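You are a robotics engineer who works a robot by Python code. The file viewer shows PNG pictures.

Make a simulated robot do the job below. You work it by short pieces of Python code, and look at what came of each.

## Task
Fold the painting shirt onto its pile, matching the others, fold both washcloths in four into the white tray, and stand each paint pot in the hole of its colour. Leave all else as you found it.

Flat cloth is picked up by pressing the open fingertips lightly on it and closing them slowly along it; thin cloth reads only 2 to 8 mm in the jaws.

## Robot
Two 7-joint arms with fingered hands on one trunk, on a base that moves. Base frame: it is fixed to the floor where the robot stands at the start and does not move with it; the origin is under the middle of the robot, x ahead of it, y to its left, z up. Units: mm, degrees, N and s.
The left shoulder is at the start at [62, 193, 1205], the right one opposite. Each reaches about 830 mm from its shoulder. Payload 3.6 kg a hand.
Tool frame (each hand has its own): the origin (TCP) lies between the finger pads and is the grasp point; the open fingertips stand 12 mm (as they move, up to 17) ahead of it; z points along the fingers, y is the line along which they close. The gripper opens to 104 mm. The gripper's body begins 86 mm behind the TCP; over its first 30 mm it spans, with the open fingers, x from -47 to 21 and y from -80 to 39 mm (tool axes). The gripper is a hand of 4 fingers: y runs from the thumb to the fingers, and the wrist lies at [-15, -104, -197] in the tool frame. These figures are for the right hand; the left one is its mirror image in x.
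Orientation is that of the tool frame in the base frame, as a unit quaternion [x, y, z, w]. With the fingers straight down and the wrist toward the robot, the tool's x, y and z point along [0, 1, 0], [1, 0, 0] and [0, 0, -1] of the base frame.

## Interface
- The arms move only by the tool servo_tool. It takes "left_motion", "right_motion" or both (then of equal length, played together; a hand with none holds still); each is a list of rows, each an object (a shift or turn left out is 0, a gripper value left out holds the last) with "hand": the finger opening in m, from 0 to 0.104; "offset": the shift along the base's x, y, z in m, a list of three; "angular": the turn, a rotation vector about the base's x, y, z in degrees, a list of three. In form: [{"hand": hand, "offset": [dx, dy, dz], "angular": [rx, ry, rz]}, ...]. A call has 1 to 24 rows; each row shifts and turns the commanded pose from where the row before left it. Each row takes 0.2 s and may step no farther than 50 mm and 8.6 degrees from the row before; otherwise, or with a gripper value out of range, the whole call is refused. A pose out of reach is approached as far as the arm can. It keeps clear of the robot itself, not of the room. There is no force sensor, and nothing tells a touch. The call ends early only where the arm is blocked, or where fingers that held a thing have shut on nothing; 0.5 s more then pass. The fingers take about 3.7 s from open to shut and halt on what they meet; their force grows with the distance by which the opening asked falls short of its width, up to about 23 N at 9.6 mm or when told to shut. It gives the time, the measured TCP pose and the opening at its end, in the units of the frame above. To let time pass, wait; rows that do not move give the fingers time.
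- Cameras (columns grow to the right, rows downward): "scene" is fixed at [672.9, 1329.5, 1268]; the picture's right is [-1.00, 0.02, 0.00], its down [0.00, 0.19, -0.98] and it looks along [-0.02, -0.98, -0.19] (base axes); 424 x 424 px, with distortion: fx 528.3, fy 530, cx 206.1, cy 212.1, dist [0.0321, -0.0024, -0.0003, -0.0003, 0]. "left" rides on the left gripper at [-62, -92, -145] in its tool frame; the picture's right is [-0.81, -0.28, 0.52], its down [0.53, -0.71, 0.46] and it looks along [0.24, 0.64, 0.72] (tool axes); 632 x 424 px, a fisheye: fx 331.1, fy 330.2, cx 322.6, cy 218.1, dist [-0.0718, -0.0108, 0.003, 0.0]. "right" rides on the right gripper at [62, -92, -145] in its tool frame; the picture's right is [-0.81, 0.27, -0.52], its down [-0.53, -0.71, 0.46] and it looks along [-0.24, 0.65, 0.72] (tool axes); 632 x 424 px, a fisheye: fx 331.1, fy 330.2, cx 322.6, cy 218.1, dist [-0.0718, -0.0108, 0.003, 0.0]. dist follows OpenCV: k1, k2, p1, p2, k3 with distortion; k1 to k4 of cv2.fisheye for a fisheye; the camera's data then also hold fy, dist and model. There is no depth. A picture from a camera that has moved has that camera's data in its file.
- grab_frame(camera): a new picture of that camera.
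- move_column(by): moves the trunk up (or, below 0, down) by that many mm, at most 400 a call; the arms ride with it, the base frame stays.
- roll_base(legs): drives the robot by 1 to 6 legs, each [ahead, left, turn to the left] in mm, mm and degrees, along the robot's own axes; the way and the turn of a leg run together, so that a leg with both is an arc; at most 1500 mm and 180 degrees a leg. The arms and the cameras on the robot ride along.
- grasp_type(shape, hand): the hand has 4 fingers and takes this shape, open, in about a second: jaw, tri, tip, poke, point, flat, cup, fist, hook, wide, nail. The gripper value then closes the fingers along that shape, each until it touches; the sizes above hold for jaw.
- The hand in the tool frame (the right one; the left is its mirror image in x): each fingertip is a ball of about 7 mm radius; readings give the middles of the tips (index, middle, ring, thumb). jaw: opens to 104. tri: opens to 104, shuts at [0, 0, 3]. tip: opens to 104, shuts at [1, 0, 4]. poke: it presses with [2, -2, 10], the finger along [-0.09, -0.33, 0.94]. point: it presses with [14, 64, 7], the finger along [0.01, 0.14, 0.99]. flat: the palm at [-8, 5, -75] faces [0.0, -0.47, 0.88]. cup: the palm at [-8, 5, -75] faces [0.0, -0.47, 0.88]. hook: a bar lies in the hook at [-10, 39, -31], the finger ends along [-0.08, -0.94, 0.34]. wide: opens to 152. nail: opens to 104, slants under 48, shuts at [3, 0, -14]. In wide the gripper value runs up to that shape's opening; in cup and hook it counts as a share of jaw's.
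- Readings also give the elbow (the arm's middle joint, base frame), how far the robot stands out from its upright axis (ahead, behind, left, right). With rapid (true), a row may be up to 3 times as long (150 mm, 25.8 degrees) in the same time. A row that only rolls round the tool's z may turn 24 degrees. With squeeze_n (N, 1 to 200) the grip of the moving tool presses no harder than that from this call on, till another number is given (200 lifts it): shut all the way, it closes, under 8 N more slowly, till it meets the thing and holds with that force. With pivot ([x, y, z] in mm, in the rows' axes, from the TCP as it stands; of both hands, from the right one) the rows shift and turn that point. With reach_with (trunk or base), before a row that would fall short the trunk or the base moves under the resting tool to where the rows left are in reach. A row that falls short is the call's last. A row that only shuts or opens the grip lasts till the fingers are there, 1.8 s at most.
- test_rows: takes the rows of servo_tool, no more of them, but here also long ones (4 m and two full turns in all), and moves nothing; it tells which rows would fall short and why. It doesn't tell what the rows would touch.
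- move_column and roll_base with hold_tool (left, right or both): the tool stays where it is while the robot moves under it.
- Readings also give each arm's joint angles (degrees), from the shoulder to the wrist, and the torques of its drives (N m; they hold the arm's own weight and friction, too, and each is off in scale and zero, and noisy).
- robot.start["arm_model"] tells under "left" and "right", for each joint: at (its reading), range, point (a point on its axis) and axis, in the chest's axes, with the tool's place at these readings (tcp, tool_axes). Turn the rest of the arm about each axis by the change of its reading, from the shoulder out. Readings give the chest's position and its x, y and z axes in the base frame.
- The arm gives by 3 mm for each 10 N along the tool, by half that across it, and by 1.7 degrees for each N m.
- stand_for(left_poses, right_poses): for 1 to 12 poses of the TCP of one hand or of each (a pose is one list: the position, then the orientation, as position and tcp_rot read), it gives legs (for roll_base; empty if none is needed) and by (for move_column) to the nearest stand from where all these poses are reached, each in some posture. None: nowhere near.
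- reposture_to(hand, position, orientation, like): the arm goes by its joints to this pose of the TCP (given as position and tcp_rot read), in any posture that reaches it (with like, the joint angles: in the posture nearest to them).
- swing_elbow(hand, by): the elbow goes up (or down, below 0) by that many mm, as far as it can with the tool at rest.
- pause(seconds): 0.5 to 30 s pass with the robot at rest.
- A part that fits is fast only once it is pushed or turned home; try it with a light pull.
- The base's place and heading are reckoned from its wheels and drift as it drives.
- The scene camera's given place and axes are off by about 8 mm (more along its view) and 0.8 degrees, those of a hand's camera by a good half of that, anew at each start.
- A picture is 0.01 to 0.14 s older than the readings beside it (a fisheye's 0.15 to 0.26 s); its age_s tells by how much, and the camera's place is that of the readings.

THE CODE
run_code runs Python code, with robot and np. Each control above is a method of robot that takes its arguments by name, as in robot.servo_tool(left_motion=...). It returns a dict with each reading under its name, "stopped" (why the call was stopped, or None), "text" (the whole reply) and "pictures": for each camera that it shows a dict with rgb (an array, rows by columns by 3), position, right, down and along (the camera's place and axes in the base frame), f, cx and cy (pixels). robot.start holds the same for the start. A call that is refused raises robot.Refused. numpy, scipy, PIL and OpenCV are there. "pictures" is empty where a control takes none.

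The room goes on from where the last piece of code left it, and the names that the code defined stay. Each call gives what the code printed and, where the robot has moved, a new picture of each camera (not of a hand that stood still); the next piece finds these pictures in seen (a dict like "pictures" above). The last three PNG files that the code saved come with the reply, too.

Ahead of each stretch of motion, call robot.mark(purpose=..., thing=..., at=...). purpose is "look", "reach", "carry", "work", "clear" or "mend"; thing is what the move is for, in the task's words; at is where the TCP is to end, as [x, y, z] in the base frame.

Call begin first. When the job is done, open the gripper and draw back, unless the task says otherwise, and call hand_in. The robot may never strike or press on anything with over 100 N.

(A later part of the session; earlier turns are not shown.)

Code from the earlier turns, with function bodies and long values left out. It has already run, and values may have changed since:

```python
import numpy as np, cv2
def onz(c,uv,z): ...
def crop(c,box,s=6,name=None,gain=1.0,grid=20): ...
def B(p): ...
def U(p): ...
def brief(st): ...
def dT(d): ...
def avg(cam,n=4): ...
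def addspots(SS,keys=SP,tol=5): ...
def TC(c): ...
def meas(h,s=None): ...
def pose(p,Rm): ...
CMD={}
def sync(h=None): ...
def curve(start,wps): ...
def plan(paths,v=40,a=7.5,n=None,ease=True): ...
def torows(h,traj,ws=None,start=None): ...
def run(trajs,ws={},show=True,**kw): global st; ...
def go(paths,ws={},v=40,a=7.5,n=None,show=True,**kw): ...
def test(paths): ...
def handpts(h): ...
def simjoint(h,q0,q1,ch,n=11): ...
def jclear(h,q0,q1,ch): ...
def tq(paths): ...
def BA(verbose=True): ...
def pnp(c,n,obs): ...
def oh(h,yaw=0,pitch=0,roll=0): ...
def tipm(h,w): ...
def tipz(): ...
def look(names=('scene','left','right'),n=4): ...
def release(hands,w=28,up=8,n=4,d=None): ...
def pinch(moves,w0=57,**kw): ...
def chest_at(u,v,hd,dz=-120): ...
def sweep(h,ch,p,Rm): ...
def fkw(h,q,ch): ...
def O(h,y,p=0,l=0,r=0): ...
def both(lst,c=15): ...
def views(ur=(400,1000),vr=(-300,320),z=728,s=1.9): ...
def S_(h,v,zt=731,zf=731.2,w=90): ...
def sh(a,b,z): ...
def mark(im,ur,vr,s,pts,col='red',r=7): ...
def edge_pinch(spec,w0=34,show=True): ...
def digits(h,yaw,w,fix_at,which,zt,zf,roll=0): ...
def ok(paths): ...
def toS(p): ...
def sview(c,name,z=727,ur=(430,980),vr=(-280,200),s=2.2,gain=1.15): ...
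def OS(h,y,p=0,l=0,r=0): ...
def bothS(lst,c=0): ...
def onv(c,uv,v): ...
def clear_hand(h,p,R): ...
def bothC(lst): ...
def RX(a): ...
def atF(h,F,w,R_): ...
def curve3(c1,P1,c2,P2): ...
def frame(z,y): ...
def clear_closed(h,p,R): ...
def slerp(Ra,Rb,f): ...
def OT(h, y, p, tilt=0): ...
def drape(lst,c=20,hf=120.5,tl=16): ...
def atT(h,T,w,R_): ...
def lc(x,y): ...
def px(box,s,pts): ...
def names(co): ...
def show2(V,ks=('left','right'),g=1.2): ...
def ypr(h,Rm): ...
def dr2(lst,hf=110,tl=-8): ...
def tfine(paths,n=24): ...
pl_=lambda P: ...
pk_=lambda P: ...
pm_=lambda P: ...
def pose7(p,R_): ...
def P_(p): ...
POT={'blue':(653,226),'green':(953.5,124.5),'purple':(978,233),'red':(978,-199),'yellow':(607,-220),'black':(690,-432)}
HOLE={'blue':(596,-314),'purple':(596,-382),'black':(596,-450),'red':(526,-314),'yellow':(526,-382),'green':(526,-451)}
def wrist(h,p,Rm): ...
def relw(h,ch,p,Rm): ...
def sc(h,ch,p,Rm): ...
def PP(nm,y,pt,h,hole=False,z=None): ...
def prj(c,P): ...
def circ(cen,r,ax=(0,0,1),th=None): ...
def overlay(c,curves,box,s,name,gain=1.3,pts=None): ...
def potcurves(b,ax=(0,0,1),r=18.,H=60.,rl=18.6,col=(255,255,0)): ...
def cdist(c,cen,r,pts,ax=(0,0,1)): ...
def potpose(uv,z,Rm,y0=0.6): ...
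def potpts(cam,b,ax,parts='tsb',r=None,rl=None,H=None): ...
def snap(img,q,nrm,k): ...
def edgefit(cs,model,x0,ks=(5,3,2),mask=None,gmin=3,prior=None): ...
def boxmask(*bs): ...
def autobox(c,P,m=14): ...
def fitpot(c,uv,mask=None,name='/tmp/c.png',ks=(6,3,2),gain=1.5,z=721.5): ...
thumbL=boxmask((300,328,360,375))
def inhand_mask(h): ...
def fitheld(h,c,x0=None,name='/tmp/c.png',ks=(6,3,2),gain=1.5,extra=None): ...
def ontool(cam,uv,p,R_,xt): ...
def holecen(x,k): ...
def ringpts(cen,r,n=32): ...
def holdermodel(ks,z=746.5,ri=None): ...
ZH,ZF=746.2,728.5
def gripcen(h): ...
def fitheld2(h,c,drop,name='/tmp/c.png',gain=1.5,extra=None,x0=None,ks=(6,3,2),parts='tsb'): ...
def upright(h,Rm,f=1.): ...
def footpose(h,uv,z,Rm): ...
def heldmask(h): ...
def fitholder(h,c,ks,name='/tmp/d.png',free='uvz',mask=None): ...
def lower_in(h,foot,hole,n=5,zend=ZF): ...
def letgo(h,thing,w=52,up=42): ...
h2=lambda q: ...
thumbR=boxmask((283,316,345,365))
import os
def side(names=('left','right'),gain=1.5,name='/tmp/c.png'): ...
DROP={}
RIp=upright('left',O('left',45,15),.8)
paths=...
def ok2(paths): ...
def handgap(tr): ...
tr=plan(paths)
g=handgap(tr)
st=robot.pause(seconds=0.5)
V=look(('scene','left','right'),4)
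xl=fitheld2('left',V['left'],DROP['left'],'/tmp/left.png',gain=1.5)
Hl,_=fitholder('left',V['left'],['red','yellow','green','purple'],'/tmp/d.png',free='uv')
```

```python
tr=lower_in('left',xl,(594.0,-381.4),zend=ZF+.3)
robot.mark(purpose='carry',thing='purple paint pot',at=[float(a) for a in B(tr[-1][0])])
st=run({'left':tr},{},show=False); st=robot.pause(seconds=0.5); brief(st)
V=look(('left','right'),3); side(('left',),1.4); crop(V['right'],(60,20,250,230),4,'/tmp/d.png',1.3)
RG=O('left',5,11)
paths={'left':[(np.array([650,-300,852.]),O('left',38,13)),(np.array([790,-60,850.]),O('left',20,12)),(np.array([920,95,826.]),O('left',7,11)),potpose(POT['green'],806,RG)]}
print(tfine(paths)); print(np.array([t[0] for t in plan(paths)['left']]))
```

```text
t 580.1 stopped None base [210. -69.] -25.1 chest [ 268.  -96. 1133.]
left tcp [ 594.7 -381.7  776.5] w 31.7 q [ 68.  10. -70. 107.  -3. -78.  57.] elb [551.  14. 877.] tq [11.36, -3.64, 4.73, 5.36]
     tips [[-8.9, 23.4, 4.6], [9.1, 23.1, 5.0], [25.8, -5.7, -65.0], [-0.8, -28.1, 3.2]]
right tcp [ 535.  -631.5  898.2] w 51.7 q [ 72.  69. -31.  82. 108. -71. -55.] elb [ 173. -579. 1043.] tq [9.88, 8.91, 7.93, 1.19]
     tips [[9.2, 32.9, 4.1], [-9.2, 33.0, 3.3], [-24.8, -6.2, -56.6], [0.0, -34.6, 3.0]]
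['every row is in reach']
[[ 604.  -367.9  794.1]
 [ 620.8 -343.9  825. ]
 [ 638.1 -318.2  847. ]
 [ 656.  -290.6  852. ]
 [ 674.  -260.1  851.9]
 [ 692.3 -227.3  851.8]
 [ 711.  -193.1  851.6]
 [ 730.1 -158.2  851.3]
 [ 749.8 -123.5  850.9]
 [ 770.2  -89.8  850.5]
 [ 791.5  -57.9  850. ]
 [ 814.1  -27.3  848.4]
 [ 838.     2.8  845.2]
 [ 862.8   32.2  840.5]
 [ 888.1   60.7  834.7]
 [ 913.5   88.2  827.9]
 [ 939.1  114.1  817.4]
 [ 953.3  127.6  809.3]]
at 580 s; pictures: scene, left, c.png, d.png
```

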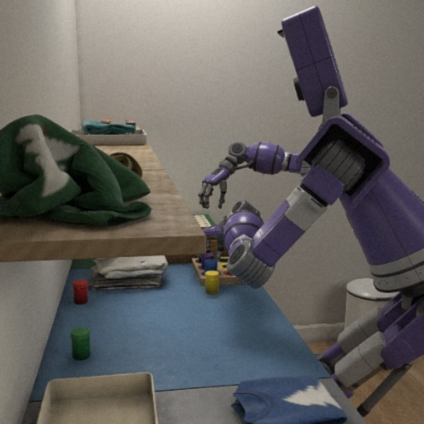

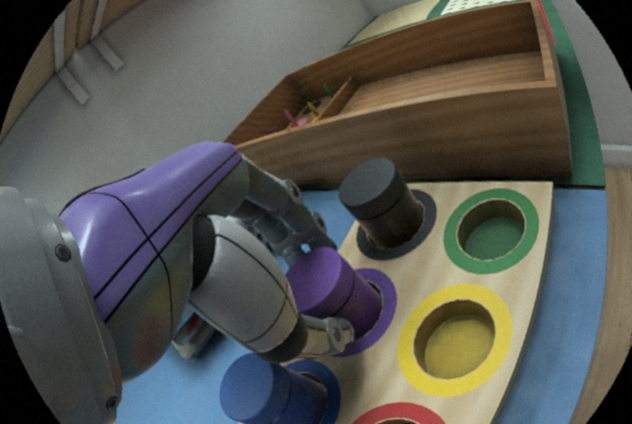

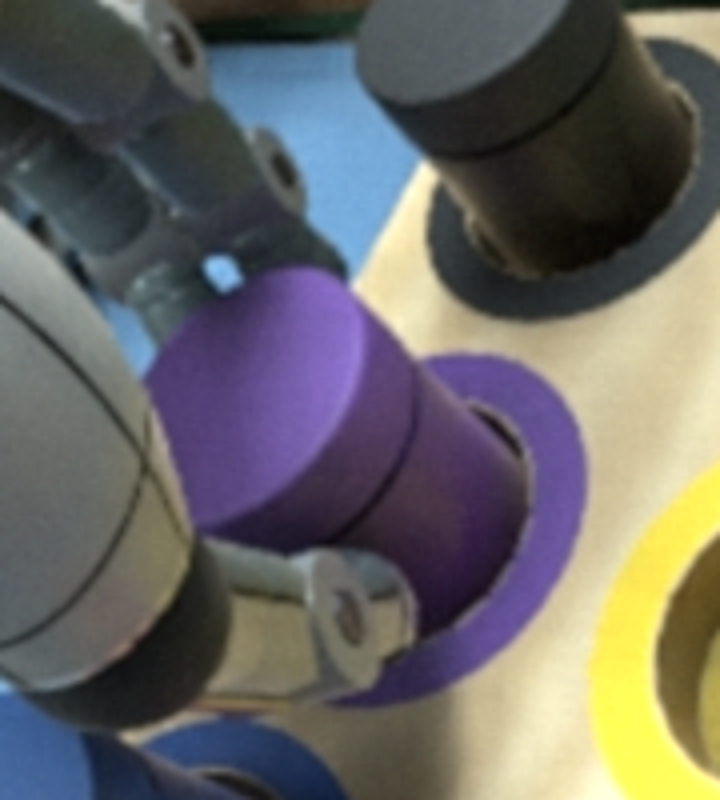

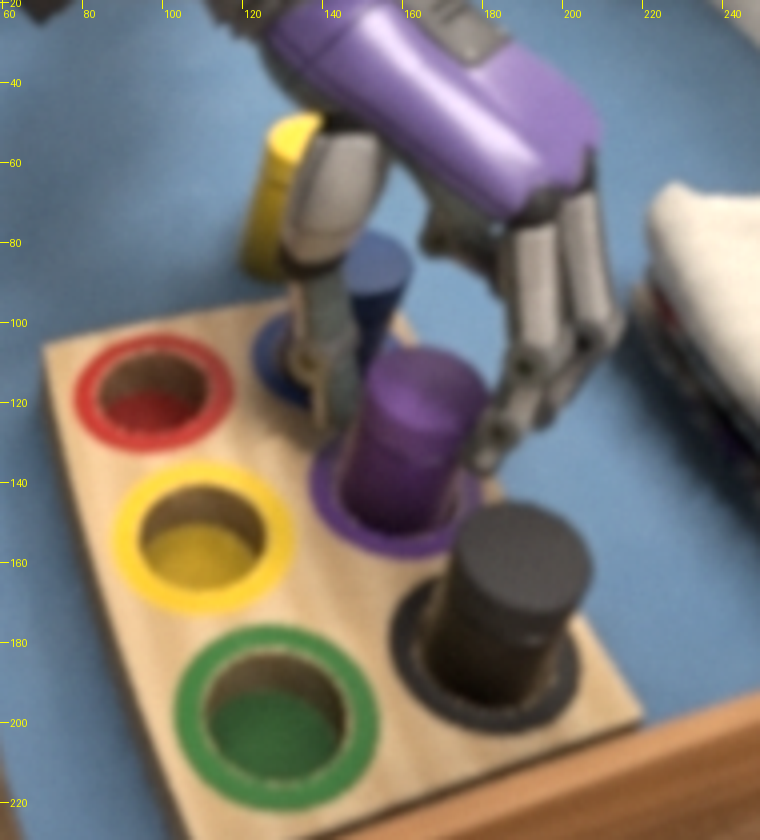

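```python
st=letgo('left','purple paint pot',up=46); print(st['stopped'],st['left_width'])
assert not st['stopped'] and st['left_width']>48
ok2(paths)
robot.mark(purpose='reach',thing='green paint pot',at=[float(a) for a in B(potpose(POT['green'],765,RG)[0])])
st=go(paths,{'left':52},show=False); st=robot.pause(seconds=0.5); brief(st)
V=look(('scene','left','right'),4)
print(fitpot(V['left'],POT['green'],thumbL,'/tmp/c.png',gain=1.8))
print(edgefit(V['left'],lambda cam,x: potpts(cam,x,(0,0,1)),list(POT['green'])+[721.5],mask=[thumbL],ks=(4,2,2))[:2], CMD['left'][0]-meas('left')[0])
crop(V['right'],(60,20,250,230),4,'/tmp/d.png',1.3)
```

```text
None 52.6
t 586.4 stopped None base [210. -69.] -25.1 chest [ 268.  -96. 1132.]
left tcp [952.7 126.6 809.2] w 52.6 q [ 58.  66. -30.  86.  40. -47.  41.] elb [ 560.  289. 1007.] tq [9.66, 12.49, 7.19, 2.57]
     tips [[-8.9, 32.9, 3.2], [8.5, 33.5, 4.0], [24.7, -7.1, -55.7], [-0.5, -34.7, 2.9]]
right tcp [ 534.9 -631.4  898.3] w 51.7 q [ 74.  70. -33.  82. 109. -70. -55.] elb [ 173. -581. 1046.] tq [9.79, 8.61, 8.05, 1.07]
     tips [[9.2, 32.9, 4.1], [-9.2, 33.0, 3.3], [-24.8, -6.2, -56.6], [0.0, -34.6, 3.0]]
(array([955.9, 126.6]), 0.3447347377777369)
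(array([955.2, 126.4, 722.4]), 0.2957675111503084) [0.8 0.3 0.1]
at 586 s; pictures: scene, left, c.png, d.png
```

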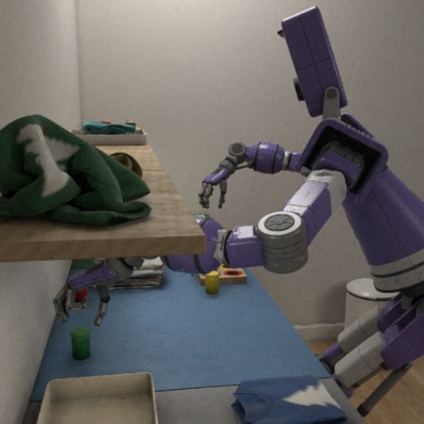

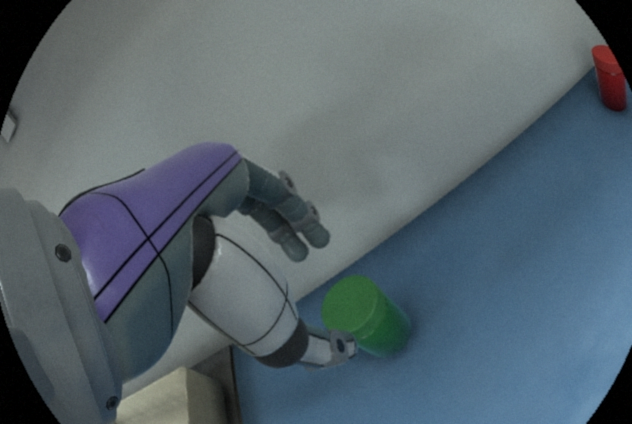

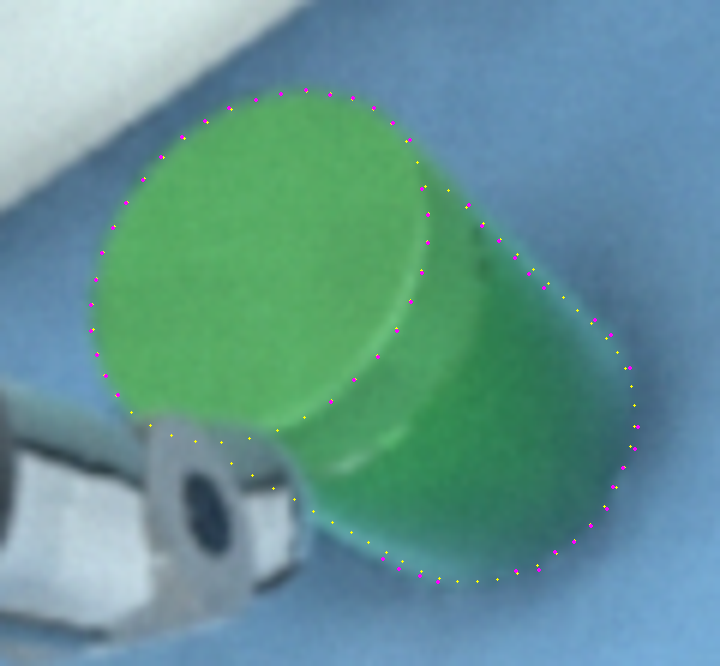

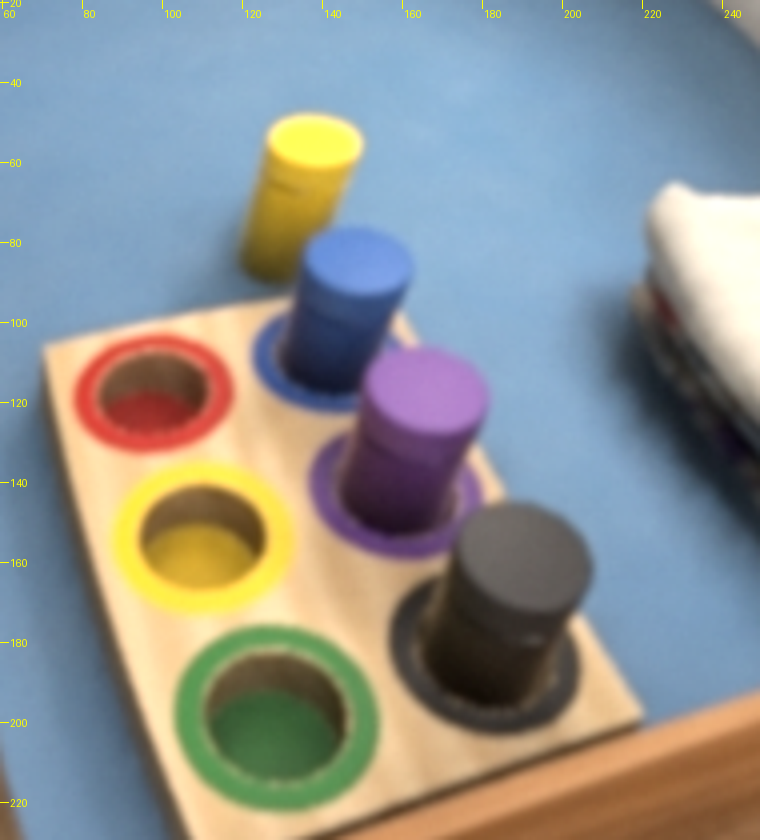

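```python
def grab(h,uv,z,Rm,thing,z0=None):
    z0=z0 or (CMD[h][0][2]-3.5); tr=[potpose(uv,z0+(z-z0)*f,Rm) for f in (.2,.55,.87,1.)]
    robot.mark(purpose='reach',thing=thing,at=[float(a) for a in B(tr[-1][0])])
    s=run({h:tr},{},show=False); assert not s['stopped']
    return run({h:[CMD[h]]},{h:0},show=False,squeeze_n=8)
st=grab('left',(956.4,126.8),765.3,RG,'green paint pot'); st=robot.pause(seconds=0.5); brief(st)
V=look(('scene','left'),4); p,R_=meas('left'); DROP['left']=(p+R_@gripcen('left'))[2]-722
xl=fitheld2('left',V['left'],DROP['left'],'/tmp/left.png',gain=1.8)
RIg=upright('left',O('left',57,11),.8); pL=CMD['left'][0]
paths={'left':[(pL+np.array([-4,0,25.]),RG),(np.array([905,90,832.]),O('left',11,11)),(np.array([740,-130,855.]),O('left',33,11)),(np.array([585,-345,853.]),O('left',52,11)),footpose('left',(531,-437),ZH+52,RIg),footpose('left',(524,-449.2),ZH+32,RIg),footpose('left',(524,-449.2),ZH+10,RIg)]}
print(tfine(paths)); print(np.array([t[0] for t in plan(paths)['left']]))
```

```text
t 589.9 stopped None base [210. -69.] -25.1 chest [ 268.  -96. 1132.]
left tcp [954.5 126.2 768.7] w 31.7 q [ 57.  63. -33.  82.  36. -42.  42.] elb [561. 279. 992.] tq [10.07, 11.98, 6.72, 2.45]
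     tips [[-8.6, 22.5, 4.4], [8.0, 23.3, 3.4], [25.1, -6.1, -64.3], [-0.4, -26.2, 3.3]]
right tcp [ 534.9 -631.4  898.3] w 51.7 q [ 74.  70. -34.  82. 109. -70. -55.] elb [ 173. -580. 1046.] tq [9.68, 8.89, 7.84, 1.07]
     tips [[9.2, 32.9, 4.1], [-9.2, 33.0, 3.3], [-24.8, -6.2, -56.6], [0.0, -34.6, 3.0]]
left foot [954.1 128.  721.9] tilt deg [-0.5 -1.2] grip centre [954.1 126.5 765. ] res 0.24
['every row is in reach']
[[ 952.   126.9  790.7]
 [ 931.3  113.5  818. ]
 [ 902.1   87.2  832.8]
 [ 877.7   61.   838.8]
 [ 853.8   31.5  843.9]
 [ 830.3   -0.3  848. ]
 [ 807.   -33.5  851.1]
 [ 783.9  -67.3  853.3]
 [ 760.9 -100.8  854.6]
 [ 737.7 -133.2  855. ]
 [ 714.2 -164.7  854.9]
 [ 690.5 -196.2  854.8]
 [ 666.9 -227.8  854.6]
 [ 643.6 -259.6  854.3]
 [ 620.7 -291.6  853.9]
 [ 598.6 -324.1  853.4]
 [ 577.2 -357.5  852.7]
 [ 555.5 -394.4  851. ]
 [ 536.6 -427.9  847.2]
 [ 524.1 -449.8  824.7]
 [ 524.1 -449.8  803. ]]
at 590 s; pictures: scene, left, left.png
```

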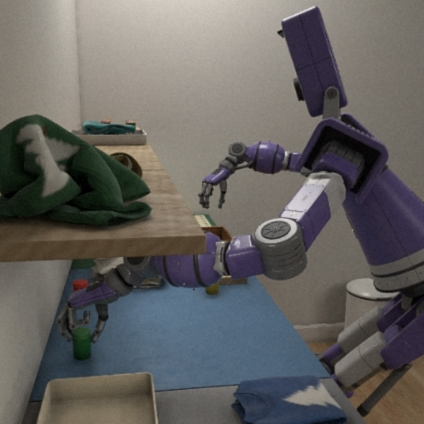

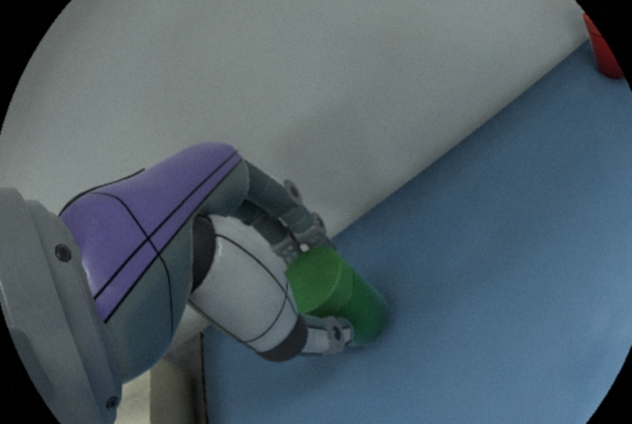

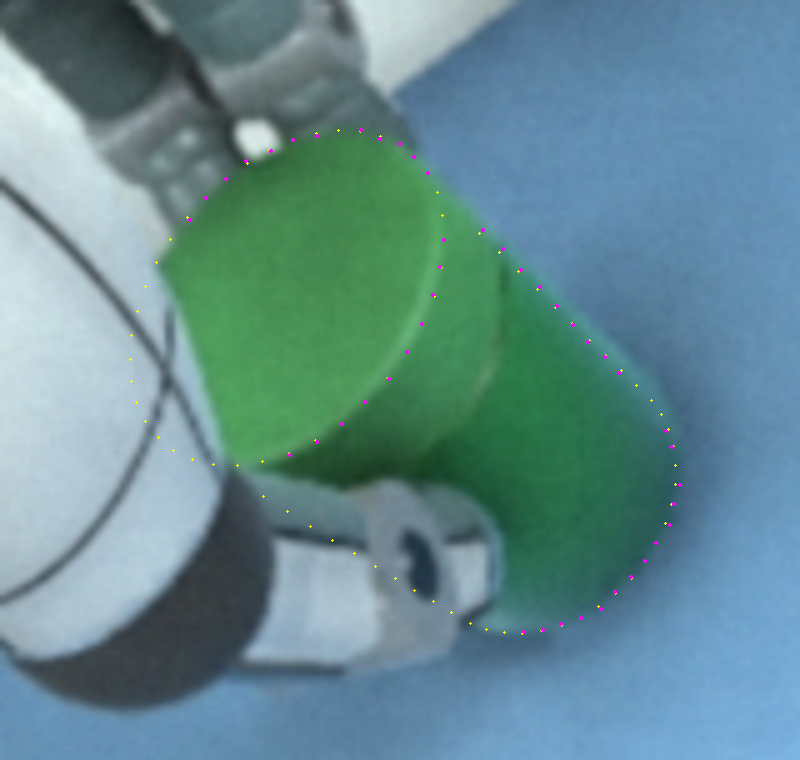

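```python
robot.mark(purpose='carry',thing='green paint pot',at=[float(a) for a in B(footpose('left',HOLE['green'],ZF,RIg)[0])])
st=go(paths,{},show=False); st=robot.pause(seconds=0.5); brief(st)
V=look(('scene','left','right'),4)
xl=fitheld2('left',V['left'],DROP['left'],'/tmp/left.png',gain=1.5)
Hl,_=fitholder('left',V['left'],['yellow','green'],'/tmp/d.png',free='uv'); print(Hl['green'])
print(fitholder('left',V['left'],['green'],'/tmp/x.png',free='uv')[0]['green']); os.remove('/tmp/x.png'); crop(V['right'],(40,40,240,250),4,'/tmp/e.png',1.3)
```

```text
t 595.2 stopped None base [210. -69.] -25.1 chest [ 268.  -96. 1132.]
left tcp [ 523.3 -451.   802.8] w 33.6 q [ 79.  -1. -78.  99.   9. -78.  56.] elb [561. -59. 916.] tq [11.34, -5.62, 5.69, 4.63]
     tips [[-8.7, 22.2, 4.2], [8.2, 22.9, 3.4], [25.4, -4.2, -66.6], [-0.4, -26.6, 3.2]]
right tcp [ 535.  -631.5  898.3] w 51.7 q [ 74.  70. -34.  82. 109. -70. -55.] elb [ 173. -580. 1046.] tq [9.64, 9.04, 7.96, 1.12]
     tips [[9.2, 32.9, 4.1], [-9.2, 33.0, 3.3], [-24.8, -6.2, -56.6], [0.0, -34.6, 3.0]]
left foot [ 521.7 -450.6  755.8] tilt deg [0.9 2.1] grip centre [ 522.4 -449.8  799.1] res 0.25
holder [ 558.7 -380.9  746.2   -0.1] res 0.1
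[ 523.6 -448.8]
holder [ 561.9 -382.5  746.2   -2.7] res 0.11
[ 523.6 -448.7]
at 595 s; pictures: scene, left, left.png, d.png, e.png
```

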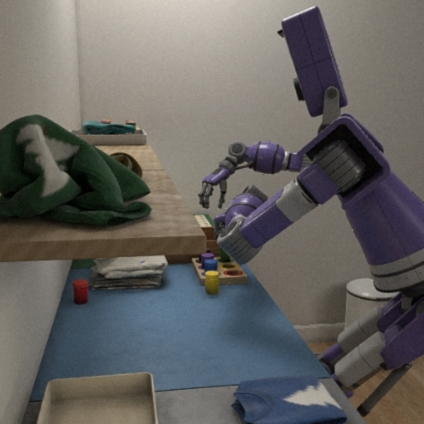

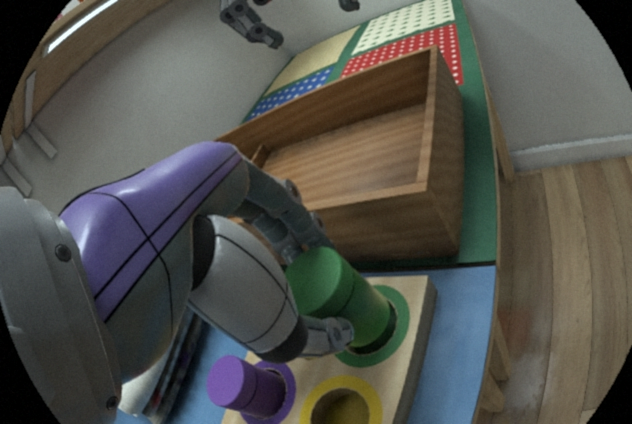

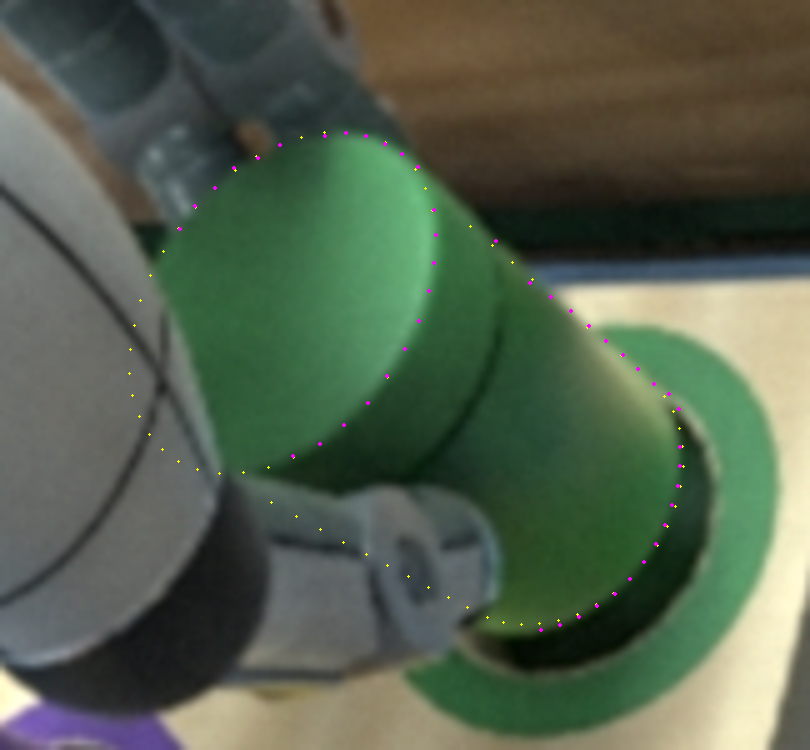

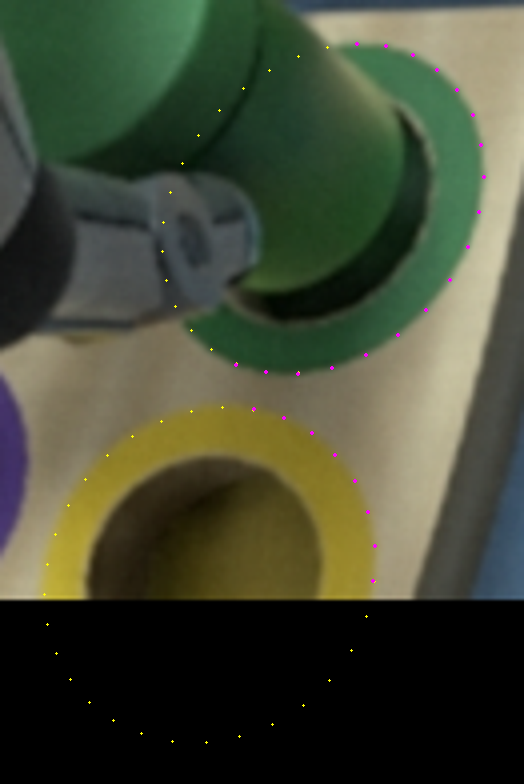

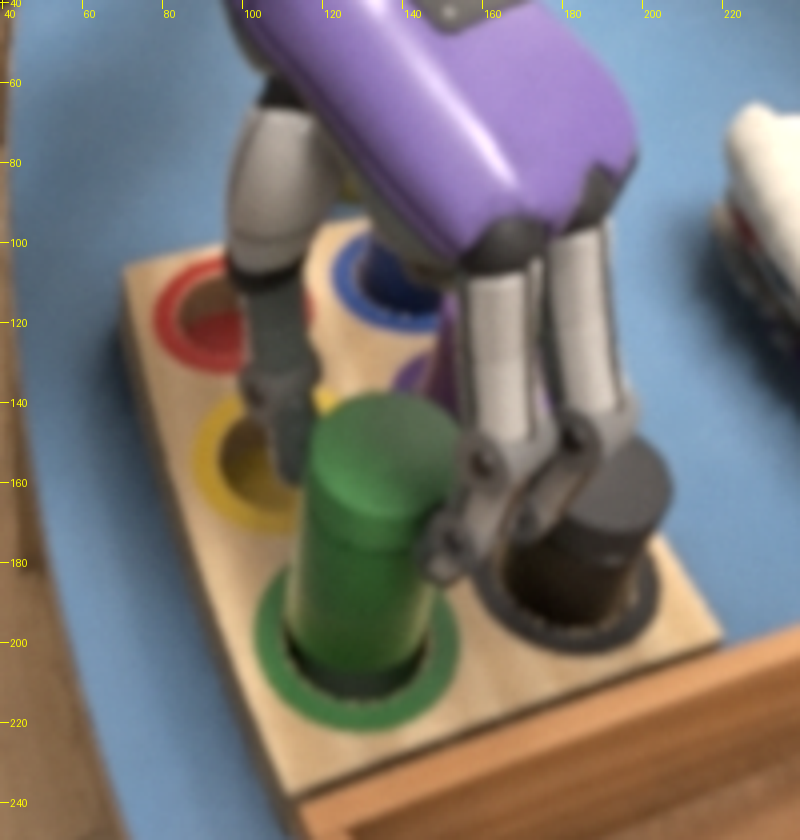

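```python
cr=V['right']; mk=boxmask((143,140,200,186),(90,100,118,162))
x2,e,pts=edgefit(cr,lambda cam,x: potpts(cam,x[:3],(x[3]/60,x[4]/60,1)),[523,-451,756,0,0],mask=[mk],ks=(4,2,2),prior=lambda x: np.r_[(x[2]-756.3)*2]); print(x2,e)
x3,e3,p3=edgefit(cr,lambda cam,x: ringpts([x[0],x[1],ZH],30.5),[524,-450],mask=[boxmask((108,160,165,188))],ks=(3,2,1.5)); print(x3,e3,'offset needed',x3-x2[:2])
overlay(cr,[(potpts(TC(cr),x2[:3],(x2[3]/60,x2[4]/60,1))[0],(255,255,0)),(ringpts([x3[0],x3[1],ZH],30.5)[0],(255,255,0)),(ringpts([x3[0],x3[1],ZH],21)[0],(255,255,255))],(95,130,170,230),9,'/tmp/c.png',1.4,np.vstack([pts[0],p3[0]]))
```

```text
[ 522.6 -450.9  756.3   -0.9    1. ] 0.16335782752459452
[ 523.  -450.2] 0.04720796269018206 offset needed [0.4 0.7]
at 595 s; pictures: c.png
```

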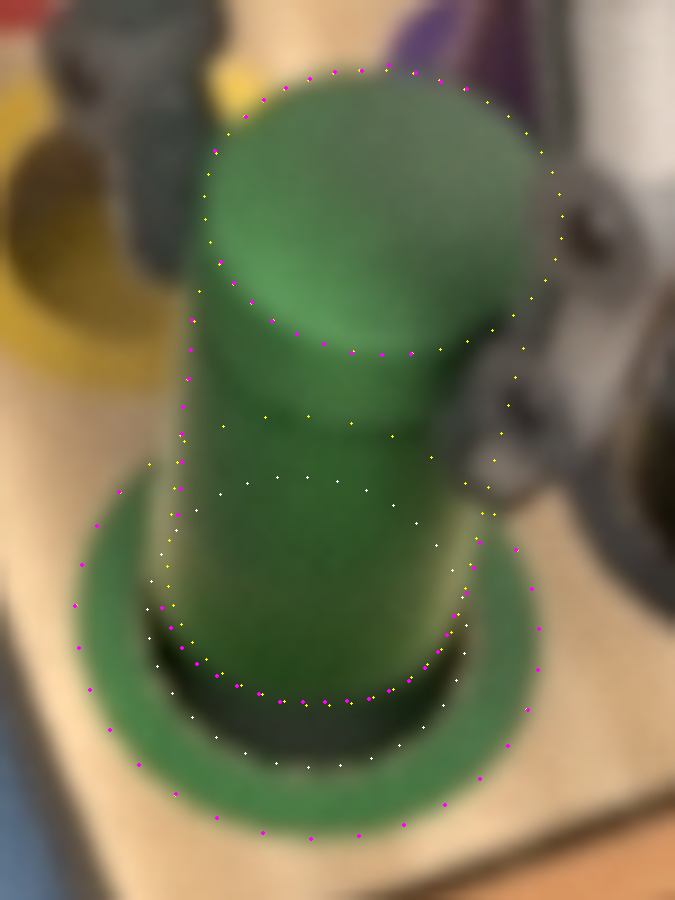

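```python
tr=lower_in('left',xl,(xl[0]+1.5,xl[1]+1.2),zend=ZF+.3)
robot.mark(purpose='carry',thing='green paint pot',at=[float(a) for a in B(tr[-1][0])])
st=run({'left':tr},{},show=False); st=robot.pause(seconds=0.5); brief(st)
V=look(('left','right'),3); side(('left',),1.4); crop(V['right'],(40,40,240,250),4,'/tmp/e.png',1.3)
```

```text
t 597.0 stopped None base [210. -69.] -25.1 chest [ 268.  -96. 1132.]
left tcp [ 524.9 -450.2  775.7] w 33.6 q [ 77.  -1. -79.  97.   7. -74.  57.] elb [555. -52. 906.] tq [11.63, -5.56, 5.44, 4.79]
     tips [[-8.7, 22.2, 4.2], [8.2, 22.9, 3.4], [25.4, -4.2, -66.6], [-0.4, -26.6, 3.2]]
right tcp [ 535.  -631.5  898.3] w 51.7 q [ 74.  70. -34.  82. 109. -70. -55.] elb [ 173. -580. 1046.] tq [9.62, 8.78, 7.91, 1.0]
     tips [[9.2, 32.9, 4.1], [-9.2, 33.0, 3.3], [-24.8, -6.2, -56.6], [0.0, -34.6, 3.0]]
at 597 s; pictures: scene, left, c.png, e.png
```

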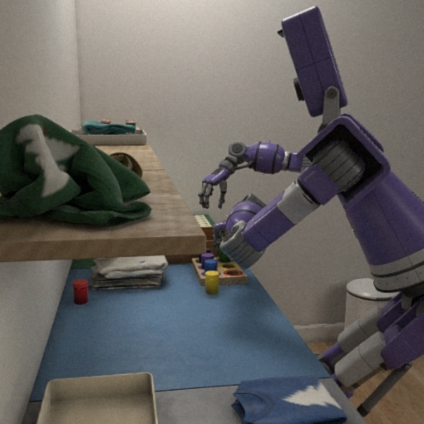

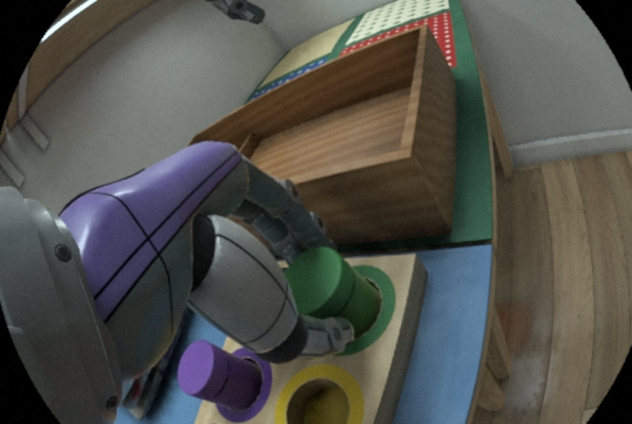

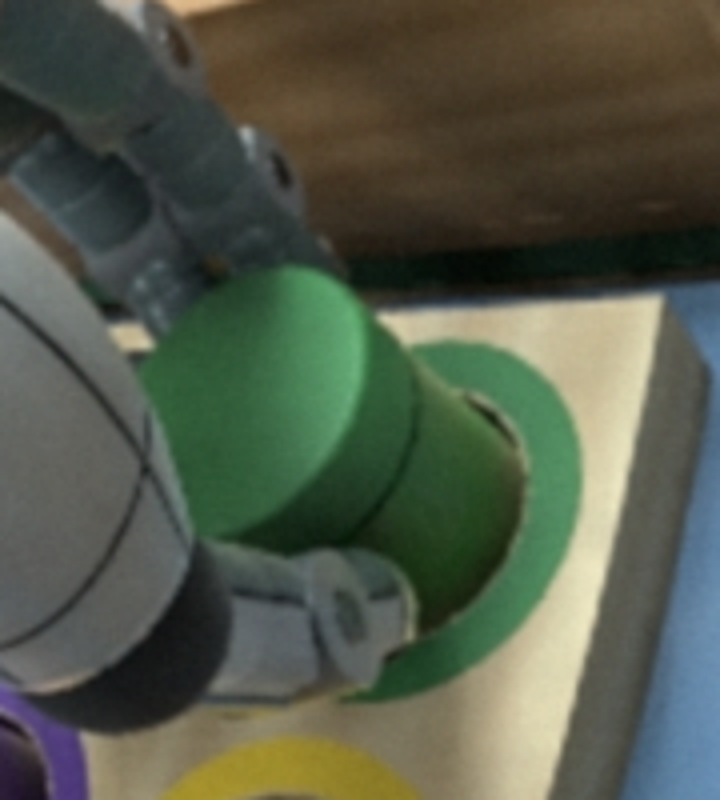

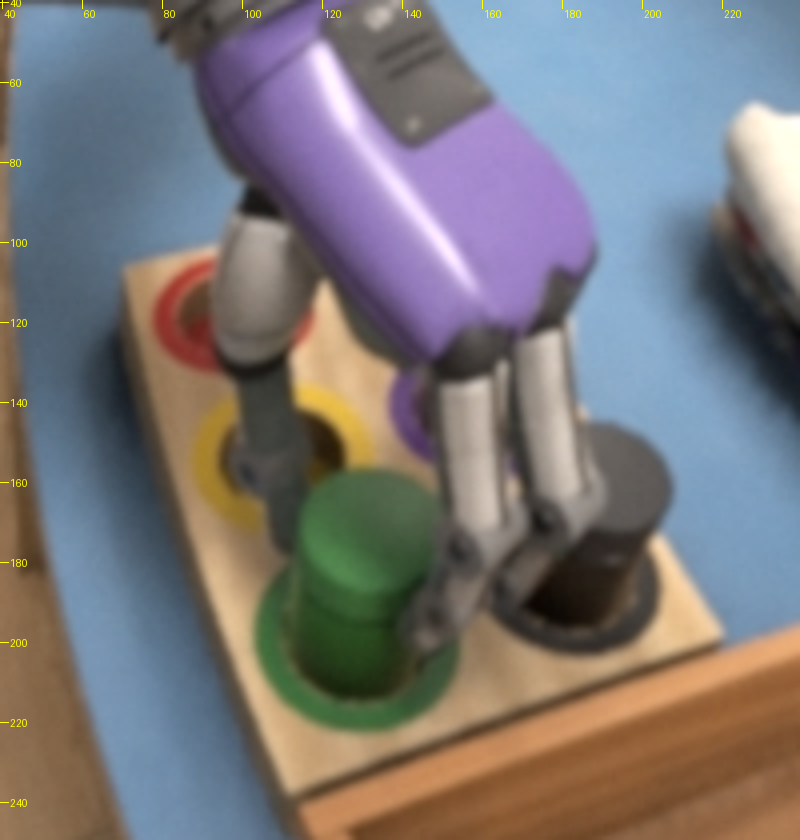

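```python
st=letgo('left','green paint pot',up=46); print(st['stopped'],st['left_width'])
RR_=O('left',12,15); RY=O('right',30,5)
paths={'left':[(np.array([590,-375,858.]),O('left',49,12)),(np.array([720,-255,862.]),O('left',33,14)),(np.array([865,-200,848.]),O('left',18,15)),potpose((958,-198),812,RR_)],
       'right':[(np.array([537,-615,898.]),O('right',30,8)),(np.array([550,-505,885.]),O('right',30,7)),(np.array([578,-345,860.]),O('right',30,6)),potpose((606.3,-220),808,RY)]}
print(tfine(paths)); tr=plan(paths); print(handgap(tr)); print(np.c_[[t[0] for t in tr['left']],[t[0] for t in tr['right']]])
print(tfine({'left':paths['left']+[potpose((980,-199),803,RR_),potpose((980,-199),765,RR_)]}))
```

```text
None 51.9
['every row is in reach']
[80, 97, 116, 140, 161, 181, 199, 208, 180, 151, 127, 114, 120, 115, 125, 135]
[[ 537.9 -433.4  831.9  535.1 -629.2  899.9]
 [ 561.3 -406.1  848.3  535.8 -624.1  899.2]
 [ 586.  -379.1  857.6  536.8 -616.3  898.2]
 [ 612.1 -351.4  859.4  538.3 -604.1  896.7]
 [ 639.4 -322.4  860.6  540.6 -583.3  894.4]
 [ 667.7 -294.4  861.4  543.6 -556.8  891.3]
 [ 697.2 -269.8  861.9  547.1 -527.2  887.8]
 [ 728.  -250.6  861.9  551.1 -497.3  884. ]
 [ 762.  -233.1  860.4  556.5 -462.7  879.6]
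 [ 797.8 -217.2  857.2  563.2 -423.8  874.2]
 [ 832.9 -205.4  852.9  570.6 -383.6  867.7]
 [ 864.7 -200.   848.   577.9 -345.3  860.1]
 [ 893.1 -198.9  841.6  585.3 -309.4  849.9]
 [ 919.6 -198.2  832.6  593.  -274.   836.5]
 [ 944.  -197.8  821.7  601.  -239.3  820.8]
 [ 956.5 -197.7  815.2  605.5 -220.5  811.4]]
['every row is in reach']
at 599 s; pictures: scene, left
```

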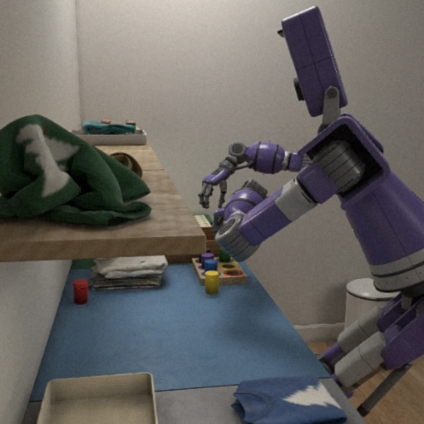

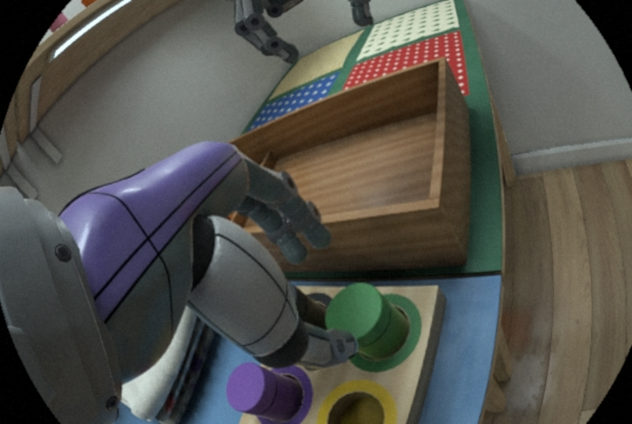

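```python
robot.mark(purpose='reach',thing='yellow and red paint pots',at=[float(a) for a in B(potpose((606.3,-220),765,RY)[0])])
st=go(paths,{'left':52,'right':52},show=False); st=robot.pause(seconds=0.5); brief(st)
V=look(('scene','left','right'),4); cl,cr=V['left'],V['right']
print('red',fitpot(cl,(979,-197),thumbL,'/tmp/c.png',gain=1.8,ks=(8,4,2,2)))
print('yellow',fitpot(cr,(606.3,-220),thumbR,'/tmp/d.png',gain=1.2))
for nm,cc,g,mk in (('red',cl,(979,-197),thumbL),('yellow',cr,(606.3,-220),thumbR)):
    x,e,_=edgefit(cc,lambda cam,x: potpts(cam,x,(0,0,1)),list(g)+[721.5],mask=[mk],ks=(6,3,2,2)); print(nm,x,e)
print(CMD['left'][0]-meas('left')[0],CMD['right'][0]-meas('right')[0])
```

```text
t 603.5 stopped None base [210. -69.] -25.1 chest [ 268.  -96. 1132.]
left tcp [ 955.8 -198.9  815. ] w 51.9 q [ 86.  28. -55.  72.  15. -61.  56.] elb [639.  81. 970.] tq [16.71, 2.68, 5.64, 3.96]
     tips [[-9.5, 32.8, 4.5], [9.5, 33.5, 3.9], [25.0, -6.8, -55.5], [0.8, -33.5, 3.0]]
right tcp [ 606.3 -222.1  809.9] w 51.7 q [ 70.  32. -59. 125.  40. -70.  19.] elb [ 308. -488.  915.] tq [9.58, 0.8, 6.15, 3.05]
     tips [[9.2, 32.9, 4.1], [-9.2, 33.0, 3.3], [-24.8, -6.2, -56.6], [0.0, -34.6, 3.0]]
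red (array([ 979.6, -199. ]), 0.2758819687486207)
yellow (array([ 606.9, -220.8]), 0.2826114333480952)
red [ 980.1 -198.8  721. ] 0.2766862002134378
yellow [ 606.1 -221.1  722.7] 0.27982587833197464
[1.  0.5 0.2] [-0.6  0.9  1.5]
at 603 s; pictures: scene, right, left, c.png, d.png
```

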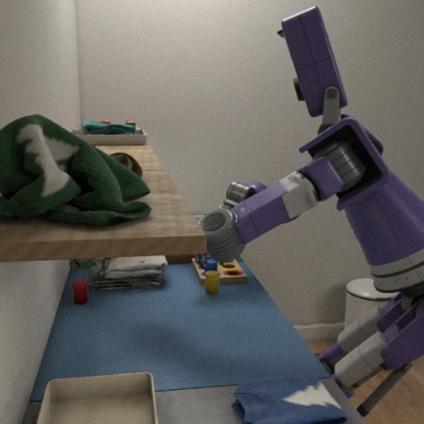

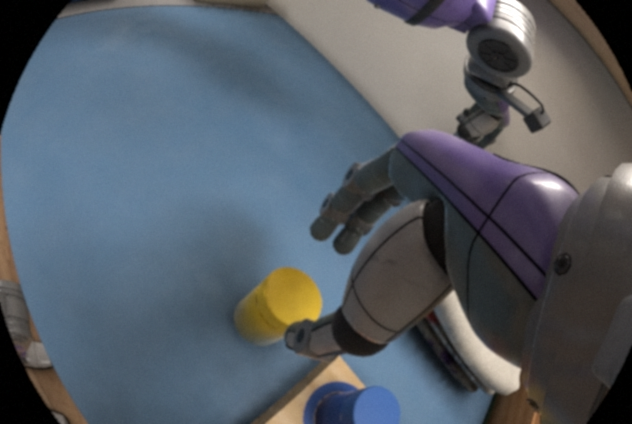

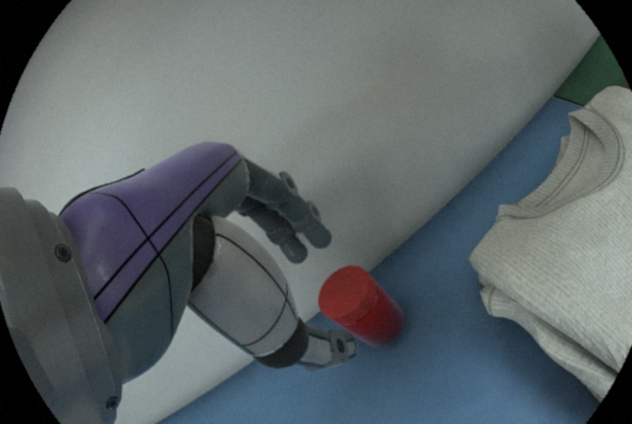

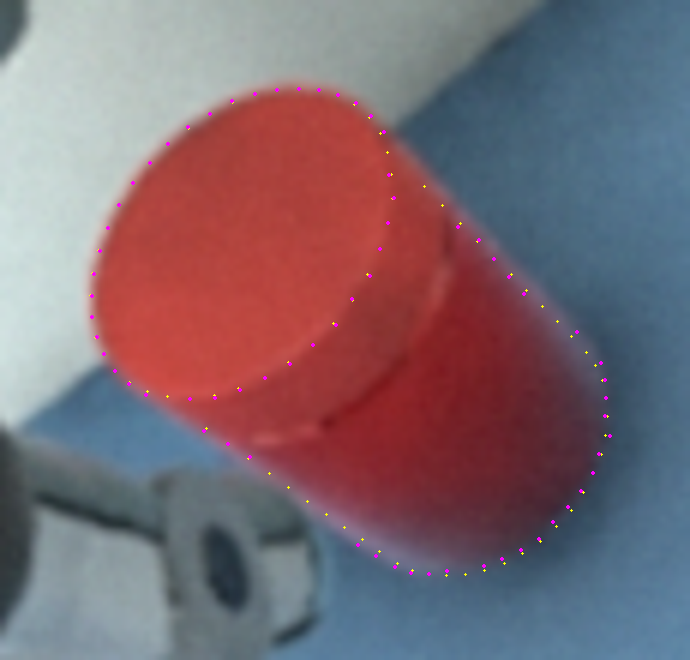

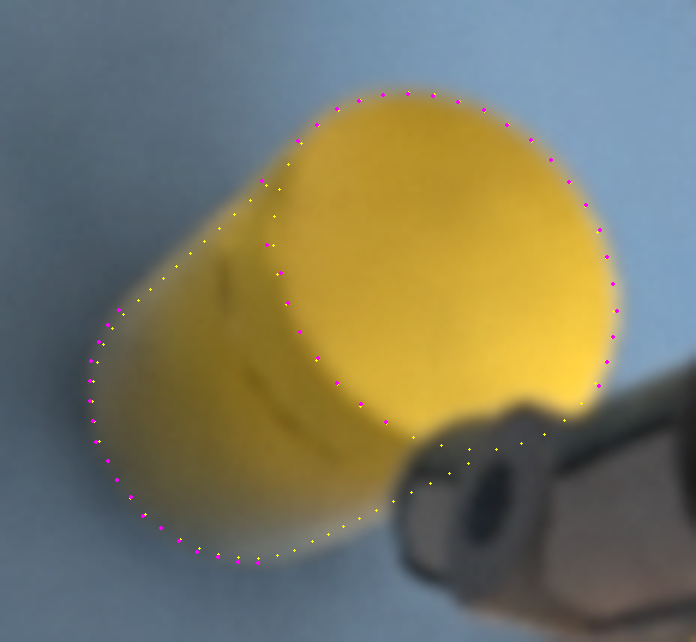

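```python
wl=[onz(TC(cl),q,721.5)[0] for q in ((372.5,270),(440,213))]; print(wl); assert min(wl)>1031
r_=(980.8,-198.5); y_=(605.9,-220.0)
pl=[potpose((972,-198.3),809,RR_),potpose(r_,803,RR_),potpose(r_,790,RR_),potpose(r_,776,RR_),potpose(r_,768,RR_),potpose(r_,765.7,RR_)]
pr=[potpose(y_,z,RY) for z in (805,798,788,777,769,766.5)]
robot.mark(purpose='reach',thing='yellow and red paint pots',at=[float(a) for a in B(pr[-1][0])])
st=run({'left':pl,'right':pr},{'left':52,'right':52},show=False); assert not st['stopped']
st=run({'left':[CMD['left']],'right':[CMD['right']]},{'left':0,'right':0},show=False,squeeze_n=8)
st=robot.pause(seconds=0.5); brief(st)
V=look(('scene','left','right'),4)
for h in ('left','right'):
    p,R_=meas(h); g=p+R_@gripcen(h); DROP[h]=g[2]-722; fitheld2(h,V[h],DROP[h],f'/tmp/{h}.png',gain=1.4)
```

```text
[np.float64(1035.7495219660518), np.float64(1033.7051443873902)]
t 607.1 stopped None base [210. -69.] -25.1 chest [ 268.  -96. 1132.]
left tcp [ 979.2 -199.3  768.6] w 35.3 q [ 86.  23. -55.  58.  13. -50.  54.] elb [634.  54. 962.] tq [17.77, 1.89, 4.84, 4.1]
     tips [[-9.1, 23.9, 4.0], [9.0, 22.9, 4.6], [24.5, -5.7, -64.7], [-0.3, -25.5, 2.3]]
right tcp [ 605.4 -222.   768.7] w 31.9 q [ 66.  33. -61. 121.  36. -64.  17.] elb [ 292. -482.  902.] tq [9.41, 0.44, 5.7, 3.38]
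     tips [[8.3, 22.2, 4.0], [-8.6, 22.9, 3.7], [-24.3, -4.5, -64.1], [-0.2, -26.2, 2.8]]
left foot [ 979.4 -198.6  721.9] tilt deg [-0.7 -0.3] grip centre [ 979.6 -198.9  765.3] res 0.24
right foot [ 606.1 -221.3  722.3] tilt deg [-1.1 -0.5] grip centre [ 604.6 -221.8  765.3] res 0.32
at 607 s; pictures: scene, right, left, left.png, right.png
```

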